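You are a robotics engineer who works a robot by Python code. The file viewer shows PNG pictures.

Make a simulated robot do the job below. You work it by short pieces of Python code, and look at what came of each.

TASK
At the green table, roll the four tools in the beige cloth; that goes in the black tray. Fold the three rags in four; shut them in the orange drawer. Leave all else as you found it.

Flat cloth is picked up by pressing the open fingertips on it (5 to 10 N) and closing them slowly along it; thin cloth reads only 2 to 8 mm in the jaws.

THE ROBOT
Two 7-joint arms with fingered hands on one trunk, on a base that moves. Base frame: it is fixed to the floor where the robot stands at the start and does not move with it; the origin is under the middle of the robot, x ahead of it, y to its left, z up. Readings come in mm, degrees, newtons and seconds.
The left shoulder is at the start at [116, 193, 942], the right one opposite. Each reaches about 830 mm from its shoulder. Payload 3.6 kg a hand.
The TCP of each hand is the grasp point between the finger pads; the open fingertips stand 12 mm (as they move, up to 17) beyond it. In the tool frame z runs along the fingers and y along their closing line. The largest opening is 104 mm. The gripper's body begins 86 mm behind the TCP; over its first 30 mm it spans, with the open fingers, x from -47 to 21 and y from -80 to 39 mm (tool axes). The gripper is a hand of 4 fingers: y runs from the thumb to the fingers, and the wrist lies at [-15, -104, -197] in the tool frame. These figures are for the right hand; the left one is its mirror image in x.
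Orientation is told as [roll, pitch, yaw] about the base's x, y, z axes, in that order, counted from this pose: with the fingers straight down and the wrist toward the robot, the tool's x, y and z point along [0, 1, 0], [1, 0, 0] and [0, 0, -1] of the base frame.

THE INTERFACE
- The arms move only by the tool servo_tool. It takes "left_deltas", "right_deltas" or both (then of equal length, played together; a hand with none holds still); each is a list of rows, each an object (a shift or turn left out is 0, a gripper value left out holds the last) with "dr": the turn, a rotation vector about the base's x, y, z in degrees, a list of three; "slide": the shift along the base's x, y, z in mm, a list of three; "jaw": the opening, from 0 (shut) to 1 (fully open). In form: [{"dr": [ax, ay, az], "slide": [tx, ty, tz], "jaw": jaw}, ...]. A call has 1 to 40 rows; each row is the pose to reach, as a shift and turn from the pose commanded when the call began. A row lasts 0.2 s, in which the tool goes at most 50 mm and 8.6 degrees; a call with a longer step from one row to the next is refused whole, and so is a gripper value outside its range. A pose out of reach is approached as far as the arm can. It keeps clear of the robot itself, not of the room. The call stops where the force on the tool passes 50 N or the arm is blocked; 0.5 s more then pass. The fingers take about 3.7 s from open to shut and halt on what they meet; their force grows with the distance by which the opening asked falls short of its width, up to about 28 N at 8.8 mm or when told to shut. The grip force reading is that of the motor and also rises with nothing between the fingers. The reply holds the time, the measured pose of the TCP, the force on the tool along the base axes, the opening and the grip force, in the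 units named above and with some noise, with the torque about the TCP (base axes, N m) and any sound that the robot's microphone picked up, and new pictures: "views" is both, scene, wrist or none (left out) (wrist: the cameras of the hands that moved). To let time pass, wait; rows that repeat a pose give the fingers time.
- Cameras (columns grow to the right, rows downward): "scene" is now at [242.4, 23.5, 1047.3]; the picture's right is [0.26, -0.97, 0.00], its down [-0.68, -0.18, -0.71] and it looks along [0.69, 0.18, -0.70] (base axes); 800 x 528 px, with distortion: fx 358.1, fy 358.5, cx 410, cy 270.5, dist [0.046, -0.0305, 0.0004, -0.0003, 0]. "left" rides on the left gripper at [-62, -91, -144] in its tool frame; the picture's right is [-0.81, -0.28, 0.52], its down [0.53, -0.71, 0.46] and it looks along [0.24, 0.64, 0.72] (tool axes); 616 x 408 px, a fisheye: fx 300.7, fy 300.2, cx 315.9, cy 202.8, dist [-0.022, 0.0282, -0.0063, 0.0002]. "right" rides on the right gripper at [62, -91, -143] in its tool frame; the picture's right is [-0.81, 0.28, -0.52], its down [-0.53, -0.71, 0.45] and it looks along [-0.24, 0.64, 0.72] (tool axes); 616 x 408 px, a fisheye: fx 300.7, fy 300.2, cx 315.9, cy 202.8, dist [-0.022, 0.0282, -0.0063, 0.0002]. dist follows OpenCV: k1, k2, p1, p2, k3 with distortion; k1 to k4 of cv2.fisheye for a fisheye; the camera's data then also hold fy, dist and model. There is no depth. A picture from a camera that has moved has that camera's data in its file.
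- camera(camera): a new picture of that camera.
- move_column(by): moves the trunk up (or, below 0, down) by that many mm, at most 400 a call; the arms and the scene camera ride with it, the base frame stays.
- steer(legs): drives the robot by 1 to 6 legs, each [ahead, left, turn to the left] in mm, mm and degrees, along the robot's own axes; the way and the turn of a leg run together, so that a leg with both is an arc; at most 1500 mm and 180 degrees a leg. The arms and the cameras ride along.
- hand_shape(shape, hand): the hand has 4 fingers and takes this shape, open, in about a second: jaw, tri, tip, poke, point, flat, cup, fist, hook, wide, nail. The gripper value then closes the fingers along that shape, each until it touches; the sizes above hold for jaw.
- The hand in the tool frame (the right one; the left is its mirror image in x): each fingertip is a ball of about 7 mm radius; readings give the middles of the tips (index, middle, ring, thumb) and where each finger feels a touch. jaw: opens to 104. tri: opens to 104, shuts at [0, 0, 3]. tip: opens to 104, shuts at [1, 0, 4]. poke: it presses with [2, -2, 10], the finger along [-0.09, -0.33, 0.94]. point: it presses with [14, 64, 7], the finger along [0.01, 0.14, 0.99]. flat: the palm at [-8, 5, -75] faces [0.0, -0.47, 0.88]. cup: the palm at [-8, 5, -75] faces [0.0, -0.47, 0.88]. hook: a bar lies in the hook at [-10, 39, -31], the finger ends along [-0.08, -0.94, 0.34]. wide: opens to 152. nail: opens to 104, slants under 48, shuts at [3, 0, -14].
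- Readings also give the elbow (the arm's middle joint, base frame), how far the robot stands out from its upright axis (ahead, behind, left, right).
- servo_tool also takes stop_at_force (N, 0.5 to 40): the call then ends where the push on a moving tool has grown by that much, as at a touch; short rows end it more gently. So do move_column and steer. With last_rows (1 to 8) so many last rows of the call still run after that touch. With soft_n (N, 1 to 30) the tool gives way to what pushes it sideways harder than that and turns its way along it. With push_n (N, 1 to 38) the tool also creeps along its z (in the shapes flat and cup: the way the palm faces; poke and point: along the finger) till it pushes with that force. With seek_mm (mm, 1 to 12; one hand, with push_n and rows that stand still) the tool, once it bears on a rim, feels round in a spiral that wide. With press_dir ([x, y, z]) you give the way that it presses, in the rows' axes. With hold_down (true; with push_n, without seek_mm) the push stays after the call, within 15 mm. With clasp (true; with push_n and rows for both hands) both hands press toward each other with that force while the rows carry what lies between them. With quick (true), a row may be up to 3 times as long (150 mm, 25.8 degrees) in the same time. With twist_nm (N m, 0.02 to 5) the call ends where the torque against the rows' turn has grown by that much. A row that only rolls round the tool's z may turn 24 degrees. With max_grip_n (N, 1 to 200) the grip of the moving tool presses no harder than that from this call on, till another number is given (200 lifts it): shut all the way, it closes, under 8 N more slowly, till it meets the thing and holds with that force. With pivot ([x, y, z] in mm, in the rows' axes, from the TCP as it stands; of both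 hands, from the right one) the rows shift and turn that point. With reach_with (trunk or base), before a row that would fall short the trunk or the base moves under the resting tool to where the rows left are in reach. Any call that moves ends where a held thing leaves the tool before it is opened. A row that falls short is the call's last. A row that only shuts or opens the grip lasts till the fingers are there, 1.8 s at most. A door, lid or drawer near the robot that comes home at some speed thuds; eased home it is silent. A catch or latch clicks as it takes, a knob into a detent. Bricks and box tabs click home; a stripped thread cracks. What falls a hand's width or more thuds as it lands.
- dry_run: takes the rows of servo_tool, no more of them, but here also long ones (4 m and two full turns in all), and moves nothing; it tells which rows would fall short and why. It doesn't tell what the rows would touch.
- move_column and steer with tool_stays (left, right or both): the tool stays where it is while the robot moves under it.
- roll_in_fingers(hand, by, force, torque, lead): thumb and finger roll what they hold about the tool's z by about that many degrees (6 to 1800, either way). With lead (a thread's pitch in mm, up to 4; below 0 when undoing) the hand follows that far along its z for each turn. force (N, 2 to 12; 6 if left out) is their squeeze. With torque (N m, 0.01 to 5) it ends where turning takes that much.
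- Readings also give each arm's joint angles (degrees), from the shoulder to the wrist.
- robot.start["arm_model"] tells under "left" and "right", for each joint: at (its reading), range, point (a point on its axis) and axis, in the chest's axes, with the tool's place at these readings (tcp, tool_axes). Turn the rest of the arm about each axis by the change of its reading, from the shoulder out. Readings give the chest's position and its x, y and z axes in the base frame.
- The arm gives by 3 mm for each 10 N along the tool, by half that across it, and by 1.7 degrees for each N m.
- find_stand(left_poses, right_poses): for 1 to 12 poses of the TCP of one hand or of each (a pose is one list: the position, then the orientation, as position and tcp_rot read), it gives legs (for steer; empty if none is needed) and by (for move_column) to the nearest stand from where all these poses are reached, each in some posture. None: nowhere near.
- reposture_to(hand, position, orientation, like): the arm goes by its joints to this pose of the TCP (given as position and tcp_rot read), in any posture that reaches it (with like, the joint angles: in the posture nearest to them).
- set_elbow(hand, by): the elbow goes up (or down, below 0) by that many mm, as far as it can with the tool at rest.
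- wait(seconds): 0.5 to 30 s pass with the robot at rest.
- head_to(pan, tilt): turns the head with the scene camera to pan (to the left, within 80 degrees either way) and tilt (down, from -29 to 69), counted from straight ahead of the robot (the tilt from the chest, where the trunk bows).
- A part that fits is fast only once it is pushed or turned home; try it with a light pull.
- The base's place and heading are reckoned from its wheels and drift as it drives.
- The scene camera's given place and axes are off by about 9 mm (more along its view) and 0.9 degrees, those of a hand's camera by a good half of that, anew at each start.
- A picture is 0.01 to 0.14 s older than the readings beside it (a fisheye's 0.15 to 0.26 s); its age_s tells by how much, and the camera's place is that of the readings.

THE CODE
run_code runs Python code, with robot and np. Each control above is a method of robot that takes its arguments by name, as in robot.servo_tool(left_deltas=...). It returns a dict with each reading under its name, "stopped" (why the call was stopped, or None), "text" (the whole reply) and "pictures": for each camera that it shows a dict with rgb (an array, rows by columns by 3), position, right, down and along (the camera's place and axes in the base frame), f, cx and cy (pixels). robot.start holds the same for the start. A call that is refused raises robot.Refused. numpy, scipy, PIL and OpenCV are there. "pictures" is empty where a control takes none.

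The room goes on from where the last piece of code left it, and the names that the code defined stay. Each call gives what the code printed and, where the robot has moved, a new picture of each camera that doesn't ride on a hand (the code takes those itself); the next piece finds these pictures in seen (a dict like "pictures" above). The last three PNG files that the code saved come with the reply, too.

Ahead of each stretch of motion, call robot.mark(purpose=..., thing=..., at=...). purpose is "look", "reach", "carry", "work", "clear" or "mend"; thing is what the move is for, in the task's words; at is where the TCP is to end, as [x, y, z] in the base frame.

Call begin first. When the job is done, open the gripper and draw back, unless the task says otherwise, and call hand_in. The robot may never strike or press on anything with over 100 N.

Request:
begin()

```text
The code runs in /workdir/runs/start0.
t: 0.0
left_position: [492.4, 77.8, 911.1]
left_tcp_rot: [0.3, -0.2, -0.1]
left_wrist_force: [0.0, 0.0, 0.0]
left_wrist_torque: [0.0, 0.0, 0.0]
left_width: 103.7
left_finger_force: 0.0
left_shape: jaw
left_fingertips: [[-5.7, 58.1, 2.3], [11.3, 58.3, 3.5], [27.8, 60.2, 0.0], [-0.4, -58.7, 1.7]]
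left_joint angles: [151.9, 40.0, -78.2, 124.1, 80.4, -98.0, 81.9]
left_elbow: [354.0, 371.0, 1040.0]
right_position: [447.5, -302.4, 911.2]
right_tcp_rot: [0.2, 0.0, -0.1]
right_wrist_force: [0.0, 0.0, 0.0]
right_wrist_torque: [0.0, 0.0, 0.0]
right_width: 103.7
right_finger_force: 0.0
right_shape: jaw
right_fingertips: [[5.7, 58.1, 3.3], [-11.0, 58.8, 4.2], [-27.7, 58.7, 0.0], [0.7, -58.7, 2.1]]
right_joint angles: [59.8, 130.4, -3.6, 129.9, 109.2, -48.0, 38.0]
right_elbow: [79.0, -431.0, 1142.0]
trunk travel left (down, up): [-173.0, 363.0]
robot x, y, heading: [1.3, 2.2, 0.2]
stands out: [570.0, 300.0, 440.0, 510.0]
chest position: [101.2, 0.0, 955.3]
chest axes: [[0.7549, 0.0, -0.6558], [0.0, 1.0, 0.0], [0.6558, 0.0, 0.7549]]
head pan, tilt: [15.0, 44.7]
at 0 s; pictures: scene
```

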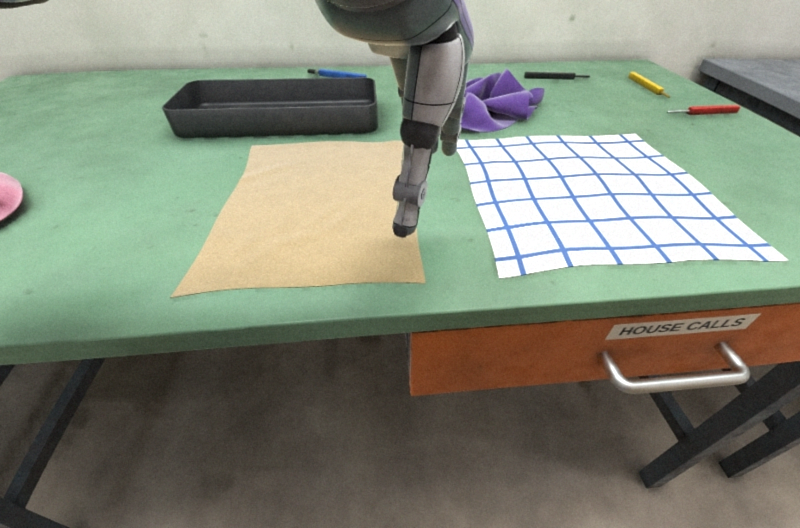

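```python
import numpy as np, cv2, json
from PIL import Image
print(robot.start.keys())
print(robot.start['arm_model'])
s=robot.start['pictures']['scene']
print({k:v for k,v in s.items() if k!='rgb'})
def save(p,name,scale=1):
    im=Image.fromarray(p['rgb'] if isinstance(p,dict) else p)
    if scale!=1: im=im.resize((int(im.width*scale),int(im.height*scale)),Image.LANCZOS)
    im.save(name)
r=robot.camera(camera='left'); L0=r['pictures']['left']; save(L0,'l.png',1.5)
r=robot.camera(camera='right'); R0=r['pictures']['right']; save(R0,'r.png',1.5)
print({k:v for k,v in R0.items() if k!='rgb'})
print(r['text'])
save(s,'s.png',2)
```

```text
dict_keys(['stopped', 'text', 't', 'left_position', 'left_tcp_rot', 'left_wrist_force', 'left_wrist_torque', 'left_width', 'left_finger_force', 'left_shape', 'left_fingertips', 'left_joint angles', 'left_elbow', 'right_position', 'right_tcp_rot', 'right_wrist_force', 'right_wrist_torque', 'right_width', 'right_finger_force', 'right_shape', 'right_fingertips', 'right_joint angles', 'right_elbow', 'trunk travel left (down, up)', 'robot x, y, heading', 'stands out', 'chest position', 'chest axes', 'head pan, tilt', 'pictures', 'arm_model'])
{'left': {'at': [151.94, 40.01, -78.2, 124.1, 80.35, -98.02, 81.88], 'range': [[-66.0, 170.0], [-23.0, 147.0], [-147.0, 147.0], [2.0, 144.0], [-164.0, 164.0], [-115.0, 115.0], [-172.0, 172.0]], 'point': [[20.0, 124.6, 0.0], [20.0, 192.6, 0.0], [53.7, 252.8, 63.3], [135.8, 371.4, 229.9], [136.6, 284.2, 271.6], [115.8, 92.0, 303.1], [169.6, 92.2, 291.8]], 'axis': [[0.0, -1.0, 0.0], [-0.8824, 0.0, 0.4704], [-0.3603, -0.643, -0.6759], [0.9256, -0.1566, -0.3445], [0.1062, 0.9813, -0.1606], [-0.2029, -0.1368, -0.9696], [-0.9787, -0.0026, 0.2052]], 'slides': [False, False, False, False, False, False, False],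 'tcp': [324.3, 77.7, 223.3], 'tool_axes': [[-0.0016, 1.0, 0.005], [0.7529, -0.0021, 0.6581], [0.6581, 0.0048, -0.7529]]}, 'right': {'at': [59.83, 130.38, -3.63, 129.85, 109.24, -48.02, 37.97], 'range': [[-66.0, 170.0], [-23.0, 147.0], [-147.0, 147.0], [2.0, 144.0], [-164.0, 164.0], [-115.0, 115.0], [-172.0, 172.0]], 'point': [[20.0, -124.6, 0.0], [20.0, -192.6, 0.0], [-32.4, -263.9, 30.5], [-138.9, -431.5, 126.0], [-69.8, -407.2, 189.1], [82.2, -317.8, 274.3], [136.0, -317.7, 262.8]], 'axis': [[0.0, -1.0, 0.0], [-0.5026, 0.0, -0.8645], [-0.5601, -0.7618, 0.3256], [-0.6254, 0.6466, 0.4369], [0.776, 0.4566, 0.4351], [0.1288, -0.79, 0.5994], [0.978, 0.0013, -0.2085]], 'slides': [False, False, False, False, False, False, False], 'tcp': [290.4, -302.4, 193.9], 'tool_axes': [[-0.0007, 1.0, 0.0029], [0.7551, -0.0014, 0.6556], [0.6556, 0.0027, -0.7551]]}}
{'position': array([ 242.4,   23.5, 1047.3]), 'right': array([ 0.2591, -0.9659,  0.    ]), 'down': array([-0.6797, -0.1823, -0.7105]), 'along': array([ 0.6862,  0.1841, -0.7037]), 'f': 358.1, 'cx': 410.0, 'cy': 270.5, 'fy': 358.5, 'dist': array([ 0.046 , -0.0305,  0.0004, -0.0003,  0.    ]), 'model': 'radial', 'age_s': 0.024}
{'position': array([ 356.1, -240.3, 1054.8]), 'right': array([ 0.2751, -0.8123,  0.5143]), 'down': array([-0.7134, -0.531 , -0.4572]), 'along': array([ 0.6445, -0.2412, -0.7256]), 'f': 300.7, 'cx': 315.9, 'cy': 202.8, 'fy': 300.2, 'dist': array([-0.022 ,  0.0282, -0.0063,  0.0002]), 'model': 'fisheye', 'age_s': 0.174}
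taken
at 0 s; pictures: l.png, r.png, s.png
```

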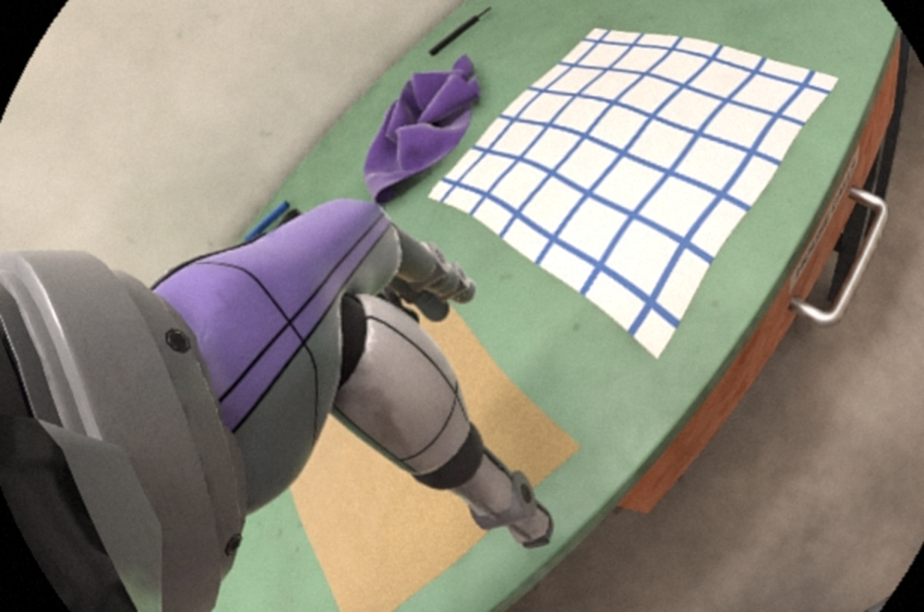

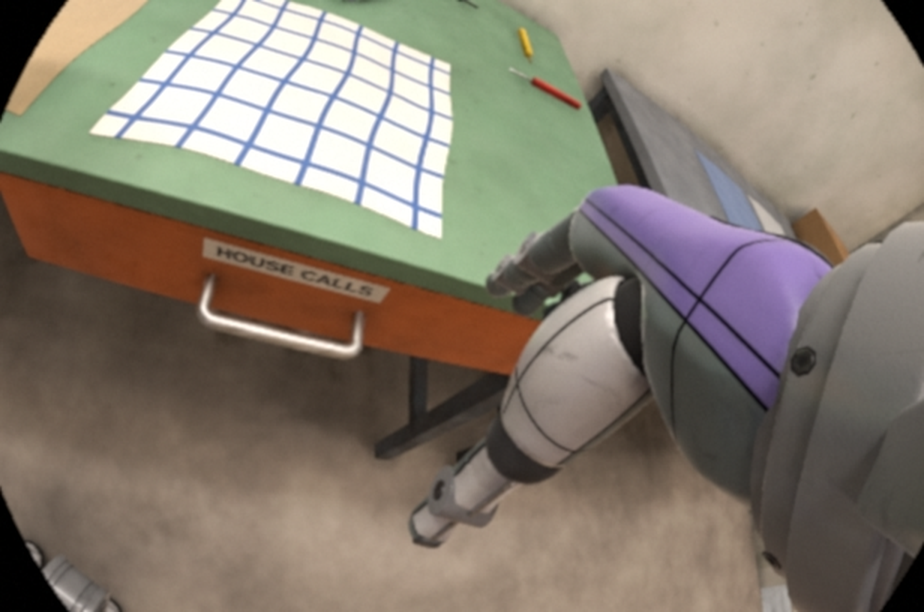

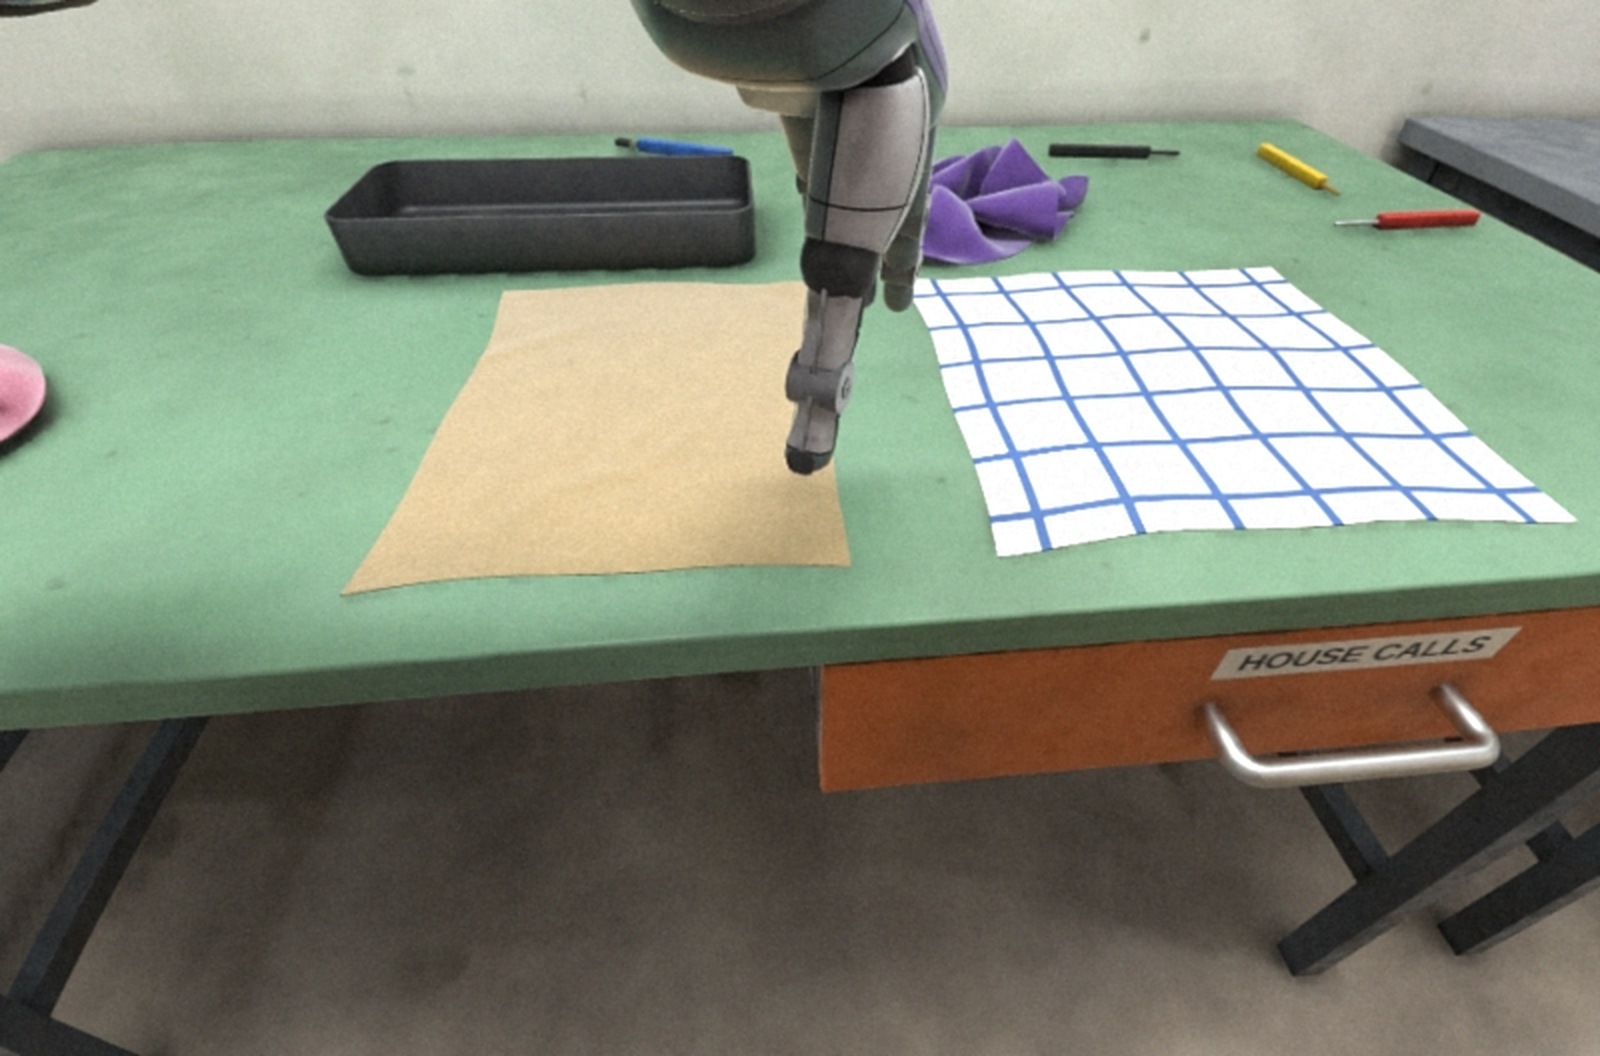

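```python
from scipy.spatial.transform import Rotation as Rot
def ray(p,uv):
    uv=np.array(uv,float).reshape(-1,1,2)
    K=np.array([[p['f'],0,p['cx']],[0,p.get('fy',p['f']),p['cy']],[0,0,1.]])
    if p['model']=='fisheye':
        n=cv2.fisheye.undistortPoints(uv,K,np.array(p['dist'],float).reshape(4,1))
    else:
        n=cv2.undistortPointsIter(uv,K,np.array(p['dist'],float),None,None,(3,50,1e-9))
    n=n.reshape(-1,2)
    d=n[:,:1]*p['right']+n[:,1:]*p['down']+p['along']
    return d/np.linalg.norm(d,axis=1,keepdims=True)
def onz(p,uv,z):
    d=ray(p,uv); t=(z-p['position'][2])/d[:,2]
    return p['position']+d*t[:,None]
def proj(p,X):
    X=np.array(X,float).reshape(-1,3)-p['position']
    c=np.stack([X@p['right'],X@p['down'],X@p['along']],1)
    K=np.array([[p['f'],0,p['cx']],[0,p.get('fy',p['f']),p['cy']],[0,0,1.]])
    if p['model']=='fisheye':
        rr=np.hypot(c[:,0],c[:,1]); th=np.arctan2(rr,c[:,2]); k=p['dist']
        td=th*(1+k[0]*th**2+k[1]*th**4+k[2]*th**6+k[3]*th**8)
        return np.stack([K[0,0]*td*c[:,0]/np.maximum(rr,1e-9)+K[0,2],K[1,1]*td*c[:,1]/np.maximum(rr,1e-9)+K[1,2]],1)
    uv,_=cv2.projectPoints(c,np.zeros(3),np.zeros(3),K,np.array(p['dist'],float))
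    return uv.reshape(-1,2)
def tri(obs):
    A=np.zeros((3,3));b=np.zeros(3);L=[]
    for p,uv in obs:
        d=ray(p,uv)[0];M=np.eye(3)-np.outer(d,d);A+=M;b+=M@p['position'];L.append((M,p['position']))
    X=np.linalg.solve(A,b)
    return X,[round(float(np.linalg.norm(M@(X-o))),1) for M,o in L]
np.set_printoptions(precision=1,suppress=True,linewidth=160)
S0=s
for nm,a,b,c in [('chk near left',(499,278),(659/1.5,357/1.5),(90/1.5,133/1.5)),('chk near right',(788,260),(838/1.5,78/1.5),(441/1.5,237/1.5)),('chk far right',(638,134),(593/1.5,29/1.5),(450/1.5,62/1.5)),('beige nr',(425,282.5),(580/1.5,448/1.5),(20/1.5,114/1.5))]:
    print(nm,tri([(S0,a),(L0,b),(R0,c)]),tri([(L0,b),(R0,c)]))
robot.mark(purpose='look',thing='green table',at=[492,78,911])
r=robot.head_to(pan=50,tilt=40); S1=r['pictures']['scene']; print(r['text'])
```

```text
chk near left (array([514.9,   4.2, 791. ]), [7.2, 0.5, 6.8]) (array([515.5,   4.2, 797.1]), [2.6, 2.6])
chk near right (array([ 621.8, -281. ,  791.4]), [10.9, 4.4, 8.7]) (array([ 626.1, -277.5,  793.1]), [4.0, 4.0])
chk far right (array([ 901.8, -176.7,  796. ]), [13.1, 7.7, 9.3]) (array([ 914.9, -173.2,  794.9]), [4.8, 4.8])
beige nr (array([489.5,  74.7, 790.6]), [7.0, 0.2, 6.9]) (array([489.7,  72.5, 798.4]), [2.5, 2.5])
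t: 1.4
left_position: [492.4, 77.8, 911.1]
left_tcp_rot: [0.3, -0.2, -0.1]
left_wrist_force: [0.0, 0.0, 0.0]
left_wrist_torque: [0.0, 0.0, 0.0]
left_width: 103.7
left_finger_force: 0.1
left_shape: jaw
left_fingertips: [[-5.7, 58.1, 2.3], [11.3, 58.3, 3.5], [27.8, 60.2, 0.0], [-0.4, -58.7, 1.7]]
left_joint angles: [151.9, 40.0, -78.2, 124.1, 80.4, -98.0, 81.9]
left_elbow: [354.0, 371.0, 1040.0]
right_position: [447.5, -302.4, 911.2]
right_tcp_rot: [0.2, 0.0, -0.1]
right_wrist_force: [0.0, 0.0, 0.0]
right_wrist_torque: [-0.01, 0.0, 0.0]
right_width: 103.7
right_finger_force: 0.0
right_shape: jaw
right_fingertips: [[5.7, 58.1, 3.3], [-11.0, 58.8, 4.2], [-27.7, 58.7, 0.0], [0.7, -58.7, 2.1]]
right_joint angles: [59.8, 130.4, -3.6, 129.9, 109.2, -48.0, 38.0]
right_elbow: [79.0, -431.0, 1142.0]
trunk travel left (down, up): [-173.0, 363.0]
robot x, y, heading: [1.3, 2.2, 0.2]
stands out: [570.0, 300.0, 440.0, 510.0]
chest position: [101.2, 0.0, 955.3]
chest axes: [[0.7549, 0.0, -0.6558], [0.0, 1.0, 0.0], [0.6558, 0.0, 0.7549]]
head pan, tilt: [50.1, 40.0]
at 1 s; pictures: scene
```

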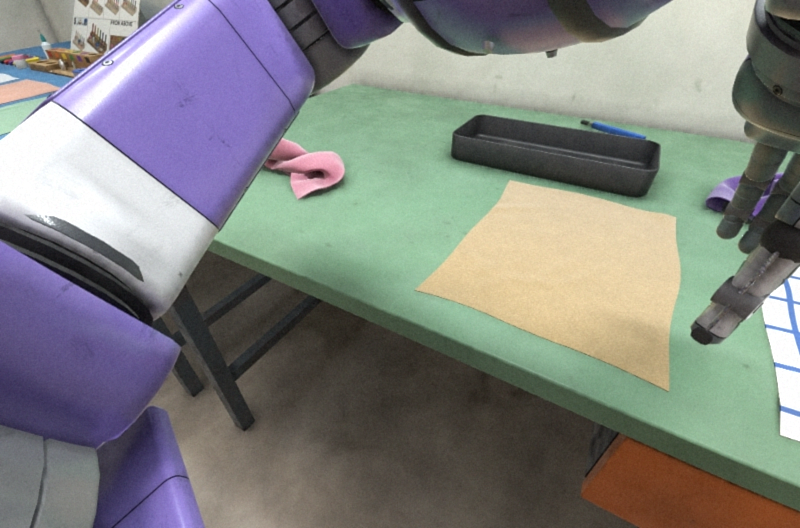

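```python
def topdown(p,x0,x1,y0,y1,z,res=1.0,grid=50,frame=None):
    # picture: up = +x, left = +y (in frame, if given: (origin, yaw))
    xs=np.arange(x1,x0,-res); ys=np.arange(y1,y0,-res)
    X,Y=np.meshgrid(xs,ys,indexing='ij')
    P=np.stack([X.ravel(),Y.ravel(),np.full(X.size,z)],1).astype(float)
    if frame is not None: P=frame(P)
    Xc=P-p['position']
    c=np.stack([Xc@p['right'],Xc@p['down'],Xc@p['along']],1)
    if p['model']=='fisheye':
        uv=proj(p,P); bad=c[:,2]<-0.1*np.linalg.norm(c,axis=1)
    else:
        a=c[:,0]/c[:,2];b=c[:,1]/c[:,2];r2=a*a+b*b;k=p['dist']
        f=1+k[0]*r2+k[1]*r2*r2
        uv=np.stack([p['f']*(a*f+2*k[2]*a*b+k[3]*(r2+2*a*a))+p['cx'],p['fy']*(b*f+k[2]*(r2+2*b*b)+2*k[3]*a*b)+p['cy']],1)
        bad=(c[:,2]<=0)|(r2>2.2)
    uv[bad]=-10
    m=uv.reshape(X.shape+(2,)).astype(np.float32)
    im=cv2.remap(p['rgb'],m[...,0],m[...,1],cv2.INTER_CUBIC).copy()
    if grid:
        ov=im.copy()
        for x in np.arange(np.ceil(x0/grid)*grid,x1,grid):
            r_=int(round((x1-x)/res)); cv2.line(ov,(0,r_),(im.shape[1],r_),(255,255,0),1)
        for y in np.arange(np.ceil(y0/grid)*grid,y1,grid):
            c_=int(round((y1-y)/res)); cv2.line(ov,(c_,0),(c_,im.shape[0]),(255,255,0),1)
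        im=cv2.addWeighted(ov,0.3,im,0.7,0)
        for x in np.arange(np.ceil(x0/grid)*grid,x1,grid):
            r_=int(round((x1-x)/res)); cv2.putText(im,str(int(x)),(2,r_-2),0,0.4,(255,0,0),1)
        for y in np.arange(np.ceil(y0/grid)*grid,y1,grid):
            c_=int(round((y1-y)/res)); cv2.putText(im,str(int(y)),(c_+2,12),0,0.4,(255,0,0),1)
    return im
save(topdown(S0,250,1350,-600,900,792,1.2,100),'t0.png')
save(topdown(S1,50,1350,-300,1300,792,1.2,100),'t1.png')
save(S1['rgb'][0:264,0:400],'c.png',3)
```

```text
at 1 s; pictures: t0.png, t1.png, c.png
```

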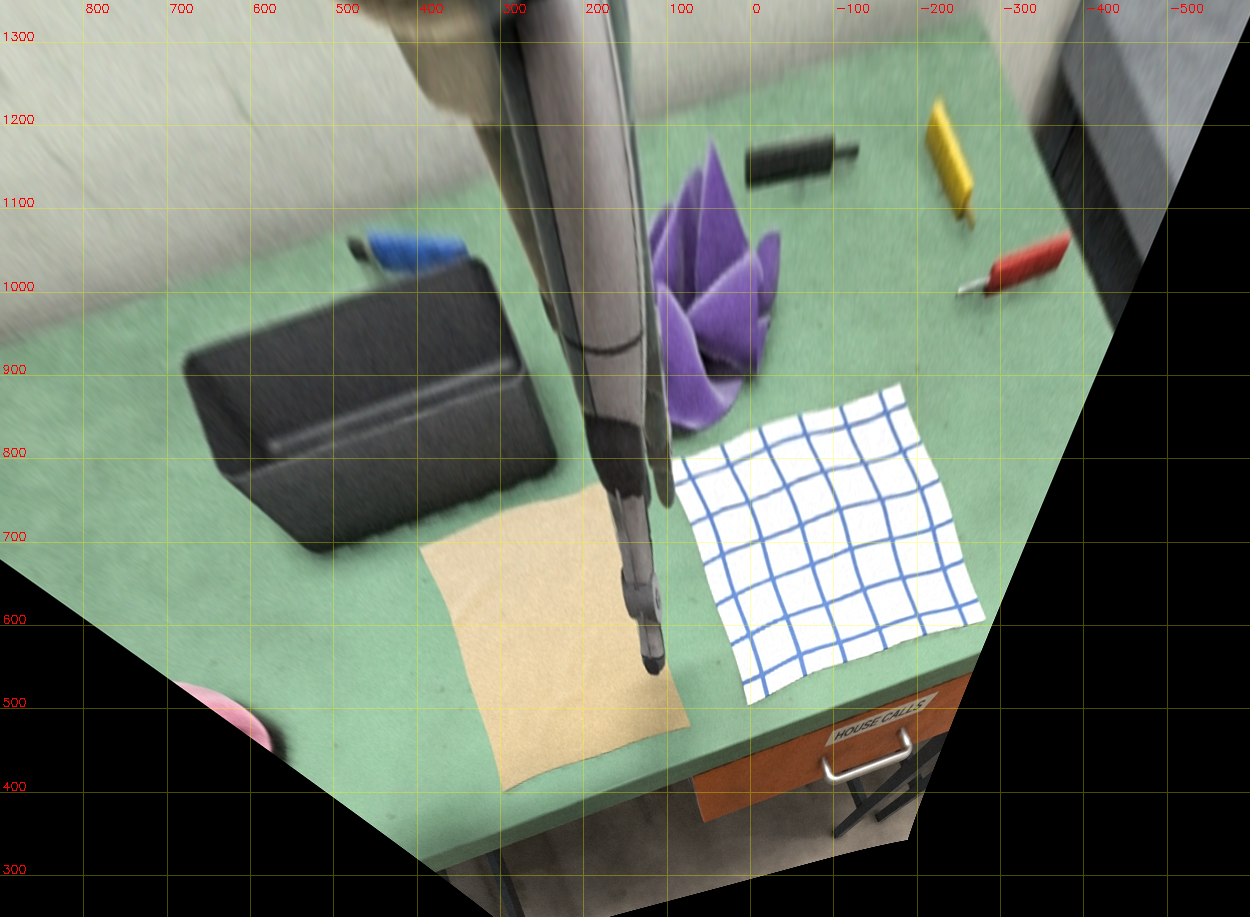

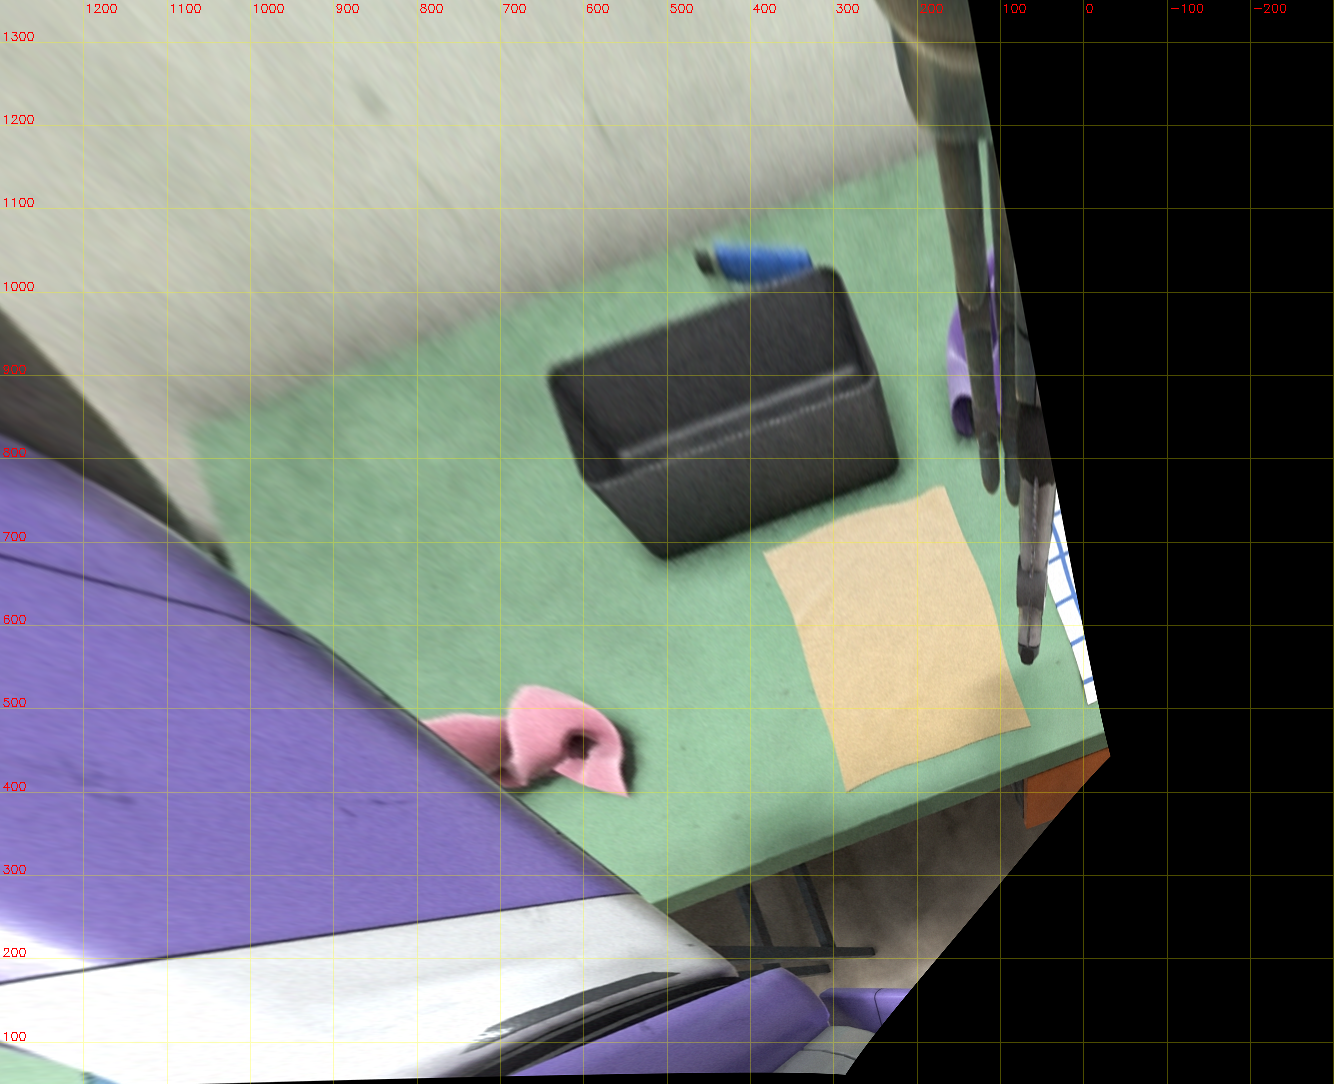

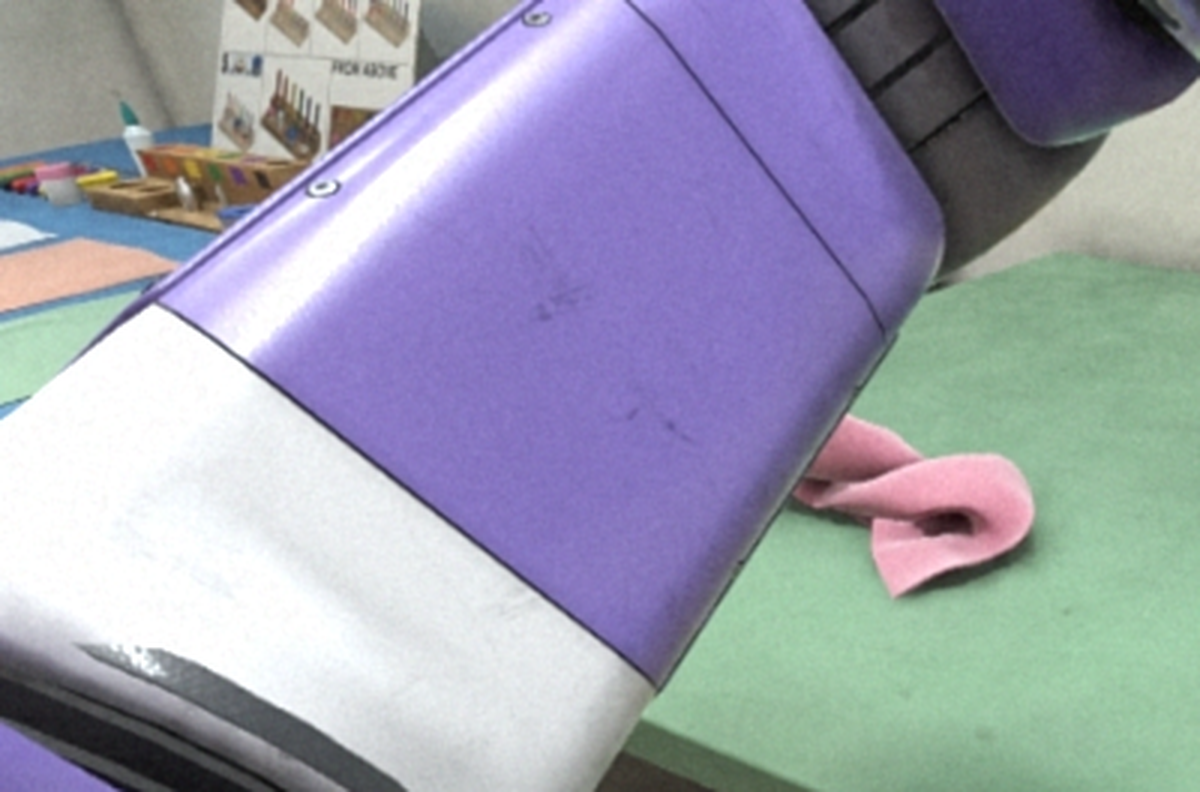

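```python
E=onz(S0,[(5,347),(200,332),(420,313),(600,299),(790,286)],792)
print(E)
a=np.polyfit(E[:,1],E[:,0],1);print(np.degrees(np.arctan(-a[0])),a)
TH=np.radians(20.0)
def W(u,v,z): return np.array([u*np.cos(TH)-v*np.sin(TH),u*np.sin(TH)+v*np.cos(TH),z])
def T(p): 
    p=np.array(p,float); return np.stack([p[...,0]*np.cos(TH)+p[...,1]*np.sin(TH),-p[...,0]*np.sin(TH)+p[...,1]*np.cos(TH),p[...,2]],-1)
def Wn(P): return np.stack([P[...,0]*np.cos(TH)-P[...,1]*np.sin(TH),P[...,0]*np.sin(TH)+P[...,1]*np.cos(TH),P[...,2]],-1)
print(T(E))
for nm,pts in dict(red=[(668,112),(689,110),(739,109)],yel=[(630,74),(662,92),(669,97)],blk=[(524,75),(575,76),(590,76)],blue=[(307,71),(318,73),(366,77)]).items():
    print(nm,T(onz(S0,pts,799)))
for nm,pose in dict(red=(850,-650,20),yel=(990,-615,110),blk=(1050,-430,20),blue=(1090,10,0)).items():
    P=list(W(pose[0],pose[1],800))+[0,0,pose[2]]
    Q=list(W(560,20,800))+[0,0,20]
    try:
        r=robot.find_stand(right_poses=[P,Q]); print(nm,r['text'])
    except Exception as e: print(nm,e)
save(S0['rgb'][50:130,280:400],'c.png',8)
save(S0['rgb'][50:130,500:760],'c2.png',5)
```

```text
[[ 317.9  390.7  792. ]
 [ 372.9  244.2  792. ]
 [ 441.    67.4  792. ]
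 [ 500.8  -90.   792. ]
 [ 565.6 -267.3  792. ]]
20.691896240636115 [ -0.4 465.7]
[[ 432.4  258.4  792. ]
 [ 434.   101.9  792. ]
 [ 437.5  -87.5  792. ]
 [ 439.9 -255.8  792. ]
 [ 440.1 -444.6  792. ]]
red [[ 834.6 -561.   799. ]
 [ 839.9 -602.8  799. ]
 [ 838.  -695.6  799. ]]
yel [[1037.  -601.3  799. ]
 [ 928.2 -606.8  799. ]
 [ 902.  -604.6  799. ]]
blk [[1054.3 -376.4  799. ]
 [1036.3 -480.5  799. ]
 [1033.  -511.6  799. ]]
blue [[1121.8   87.8  799. ]
 [1106.5   62.7  799. ]
 [1072.8  -40.4  799. ]]
red legs: [[300.0, -75.0, 0.0], [0.0, 0.0, 30.0]]
by: 0.0
yel legs: [[450.0, -225.0, 0.0], [0.0, 0.0, 60.0]]
by: 200.0
blk legs: [[375.0, -75.0, 0.0], [0.0, 0.0, 60.0]]
by: 100.0
blue legs: [[225.0, 450.0, 0.0], [0.0, 0.0, 60.0]]
by: 200.0
at 1 s; pictures: scene, c.png, c2.png
```

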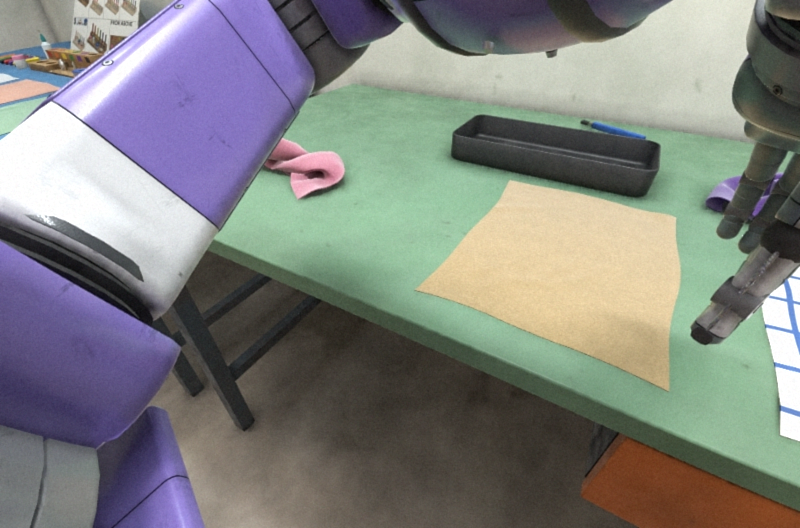

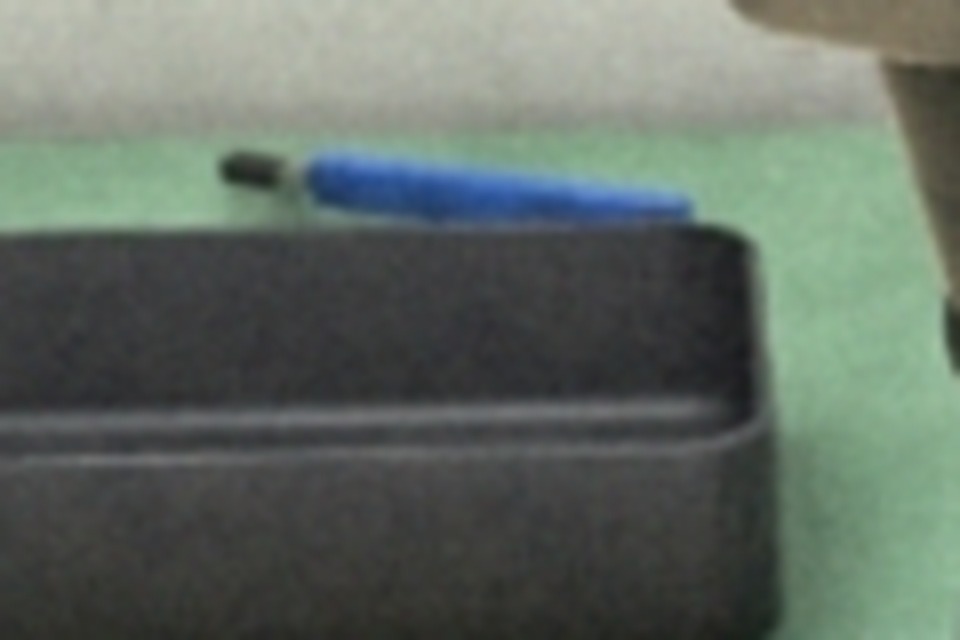

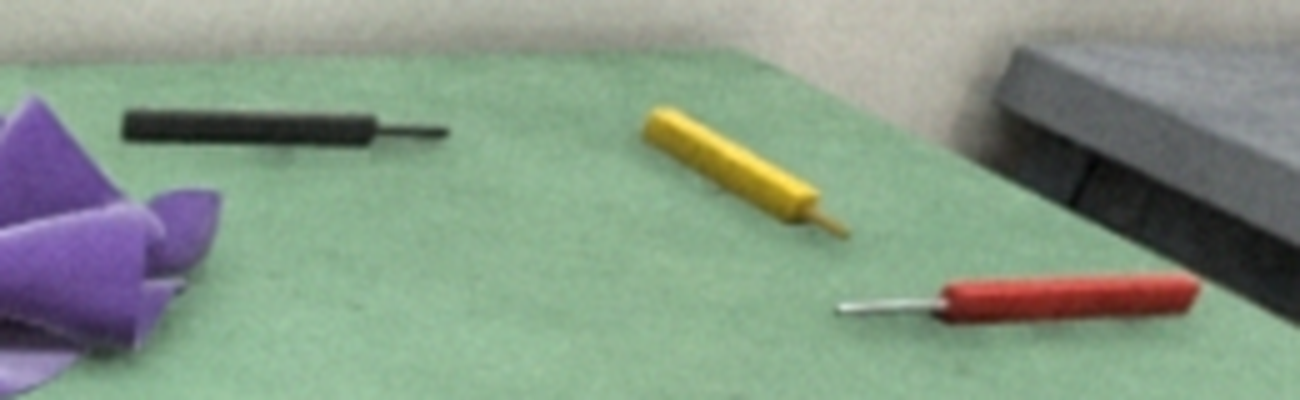

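```python
print(S1['along'],S1['position'])
ST={}
def upd(r):
    global ST
    ST={k:v for k,v in r.items() if k not in('pictures','text')}
    return r
def brief(r):
    print('t',r['t'],'stopped',r['stopped'])
    for h in('left','right'):
        print(h,'T',T(r[h+'_position']),'rot',r[h+'_tcp_rot'],'F',r[h+'_wrist_force'],'w',r[h+'_width'],'g',r[h+'_finger_force'],'q',r[h+'_joint angles'],'elb',T(r[h+'_elbow']))
    print('base',r['robot x, y, heading'],'chest',r['chest position'],'pitch',round(float(np.degrees(np.arcsin(-r['chest axes'][0][2]))),1),'trunk',r['trunk travel left (down, up)'],r['stands out'])
robot.mark(purpose='reach',thing='tools',at=[492,78,1111])
r=upd(robot.move_column(by=200)); brief(r); print(r['text'])
r=upd(robot.steer(legs=[[0,0,20.4]])); brief(r)
r=upd(robot.head_to(pan=0,tilt=55)); S2=r['pictures']['scene']; print({k:v for k,v in S2.items() if k!='rgb'})
```

```text
[ 0.5  0.6 -0.6] [ 215.7   72.7 1054.8]
t 4.4 stopped None
left T [ 489.   -95.8 1110. ] rot [0.1, -0.1, -0.1] F [-0.1, 0.2, -0.1] w 103.7 g 0.0 q [119.1, 31.3, -55.0, 116.0, 64.6, -113.6, 69.1] elb [ 447.8  192.4 1152. ]
right T [ 317.3 -437.4 1110.6] rot [0.2, -0.2, -0.2] F [0.0, 0.2, 0.4] w 103.7 g 0.1 q [34.6, 119.2, 13.3, 122.8, 100.3, -58.4, 42.0] elb [ -71.6 -465.6 1300. ]
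base [1.3, 2.2, 0.2] chest [58.0, -0.0, 1150.5] pitch 30.2 trunk [-373.0, 163.0] [570.0, 270.0, 410.0, 540.0]
t: 4.4
left_position: [492.3, 77.2, 1110.0]
left_tcp_rot: [0.1, -0.1, -0.1]
left_wrist_force: [-0.1, 0.2, -0.1]
left_wrist_torque: [-0.04, -0.02, -0.01]
left_width: 103.7
left_finger_force: 0.0
left_shape: jaw
left_fingertips: [[-5.7, 58.1, 2.3], [11.3, 58.3, 3.5], [27.8, 60.2, 0.0], [-0.4, -58.7, 1.7]]
left_joint angles: [119.1, 31.3, -55.0, 116.0, 64.6, -113.6, 69.1]
left_elbow: [355.0, 334.0, 1152.0]
right_position: [447.8, -302.5, 1110.6]
right_tcp_rot: [0.2, -0.2, -0.2]
right_wrist_force: [0.0, 0.2, 0.4]
right_wrist_torque: [-0.03, 0.03, -0.02]
right_width: 103.7
right_finger_force: 0.1
right_shape: jaw
right_fingertips: [[5.7, 58.1, 3.3], [-11.0, 58.8, 4.2], [-27.7, 58.7, 0.0], [0.7, -58.7, 2.1]]
right_joint angles: [34.6, 119.2, 13.3, 122.8, 100.3, -58.4, 42.0]
right_elbow: [92.0, -462.0, 1300.0]
trunk travel left (down, up): [-373.0, 163.0]
robot x, y, heading: [1.3, 2.2, 0.2]
stands out: [570.0, 270.0, 410.0, 540.0]
chest position: [58.0, -0.0, 1150.5]
chest axes: [[0.8646, 0.0, -0.5024], [0.0, 1.0, 0.0], [0.5024, 0.0, 0.8646]]
head pan, tilt: [50.1, 40.0]
t 5.8 stopped None
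left T [ 491.2   86.5 1111.2] rot [0.0, -0.2, 20.8] F [-0.1, 0.1, -0.1] w 103.7 g 0.1 q [119.2, 31.3, -54.9, 115.9, 64.7, -113.6, 69.0] elb [ 348.4  340.4 1152. ]
right T [ 453.2 -294.3 1111.1] rot [0.1, -0.1, 20.8] F [-0.2, 0.3, 0.0] w 103.7 g 0.1 q [34.5, 119.4, 13.5, 122.7, 100.4, -58.5, 41.9] elb [  99.7 -459.8 1301. ]
base [2.5, 0.5, 20.7] chest [54.2, 21.1, 1150.5] pitch 30.2 trunk [-374.0, 162.0] [570.0, 270.0, 410.0, 540.0]
{'position': array([ 169.5,   65. , 1236.5]), 'right': array([ 0.4, -0.9,  0. ]), 'down': array([-0.8, -0.3, -0.6]), 'along': array([ 0.5,  0.2, -0.8]), 'f': 358.1, 'cx': 410.0, 'cy': 270.5, 'fy': 358.5, 'dist': array([ 0., -0.,  0., -0.,  0.]), 'model': 'radial', 'age_s': 0.045}
at 7 s; pictures: scene
```

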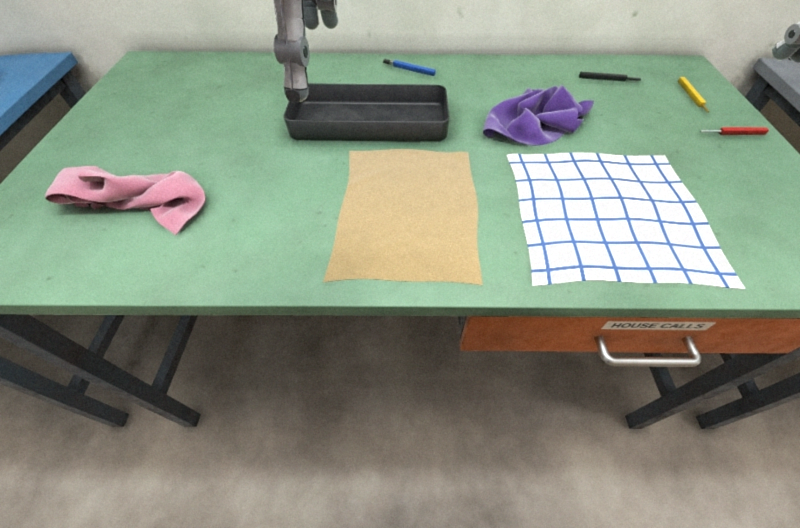

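```python
np.set_printoptions(precision=2,suppress=True,linewidth=170)
E=onz(S2,[(5,305.5),(200,306),(420,307),(600,308),(790,309)],792)
a=np.polyfit(E[:,1],E[:,0],1);print(np.degrees(np.arctan(-a[0])),a)
TH=np.radians(20.5); YAW=20.5
print(T(E))
save(topdown(S2,350,1250,-800,800,792,1.1,100,Wn),'t0.png')
save(S2,'s.png',2)
for nm,a,b in [('red end',(739,109),(768,131)),('red tip',(668,112),(700,132)),('yel end',(630,74),(681,78)),('yel tip',(669,97),(708,111)),('blk end',(524,75),(579,75)),('blk tip',(590,76),(641,79)),('blue tip',(307,71),(383,61)),('blue end',(366,77),(436,73)),('chk nl',(499,278),(533,286.5)),('chk nr',(788,260),(745,289)),('chk fr',(638,134),(666,155.5)),('be nl',(171,297),(325,281)),('be nr',(425,282.5),(482,284.5)),('be fl',(251,146),(350,151))]:
    X,e=tri([(S0,a),(S2,b)]); print(nm,T(X),e,T(onz(S2,b,795))[0])
```

```text
20.71692795086893 [ -0.38 460.9 ]
[[ 428.79  573.17  792.  ]
 [ 430.38  298.07  792.  ]
 [ 430.78  -10.38  792.  ]
 [ 432.08 -262.17  792.  ]
 [ 433.19 -526.11  792.  ]]
red end [ 857.76 -733.29  787.8 ] [1.8, 1.8] [ 845.73 -722.9   795.  ]
red tip [ 840.46 -578.99  794.32] [1.2, 1.2] [ 838.9  -579.17  795.  ]
yel end [1064.07 -635.7   788.91] [2.7, 2.7] [1051.55 -629.85  795.  ]
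yel tip [ 928.54 -640.66  786.88] [1.3, 1.3] [ 914.49 -630.3   795.  ]
blk end [1063.14 -391.78  795.52] [1.3, 1.3] [1064.44 -393.77  795.  ]
blk tip [1053.33 -536.63  791.29] [1.5, 1.5] [1045.94 -533.76  795.  ]
blue tip [1121.21   77.27  799.63] [0.6, 0.6] [1131.79   77.6   795.  ]
blue end [1052.9   -51.06  805.21] [1.1, 1.1] [1074.47  -53.36  795.  ]
chk nl [ 452.19 -165.69  814.52] [1.2, 1.2] [ 464.81 -174.79  795.  ]
chk nr [ 468.21 -478.32  791.59] [2.4, 2.4] [ 463.76 -475.56  795.  ]
chk fr [ 770.18 -485.66  790.29] [0.8, 0.8] [ 763.63 -481.29  795.  ]
be nl [464.4  125.89 806.35] [0.3, 0.3] [471.59 129.27 795.  ]
be nr [459.32 -98.31 807.58] [0.1, 0.1] [ 467.51 -101.31  795.  ]
be fl [767.76 122.82 800.31] [0.5, 0.5] [775.36 123.98 795.  ]
at 7 s; pictures: t0.png, s.png
```

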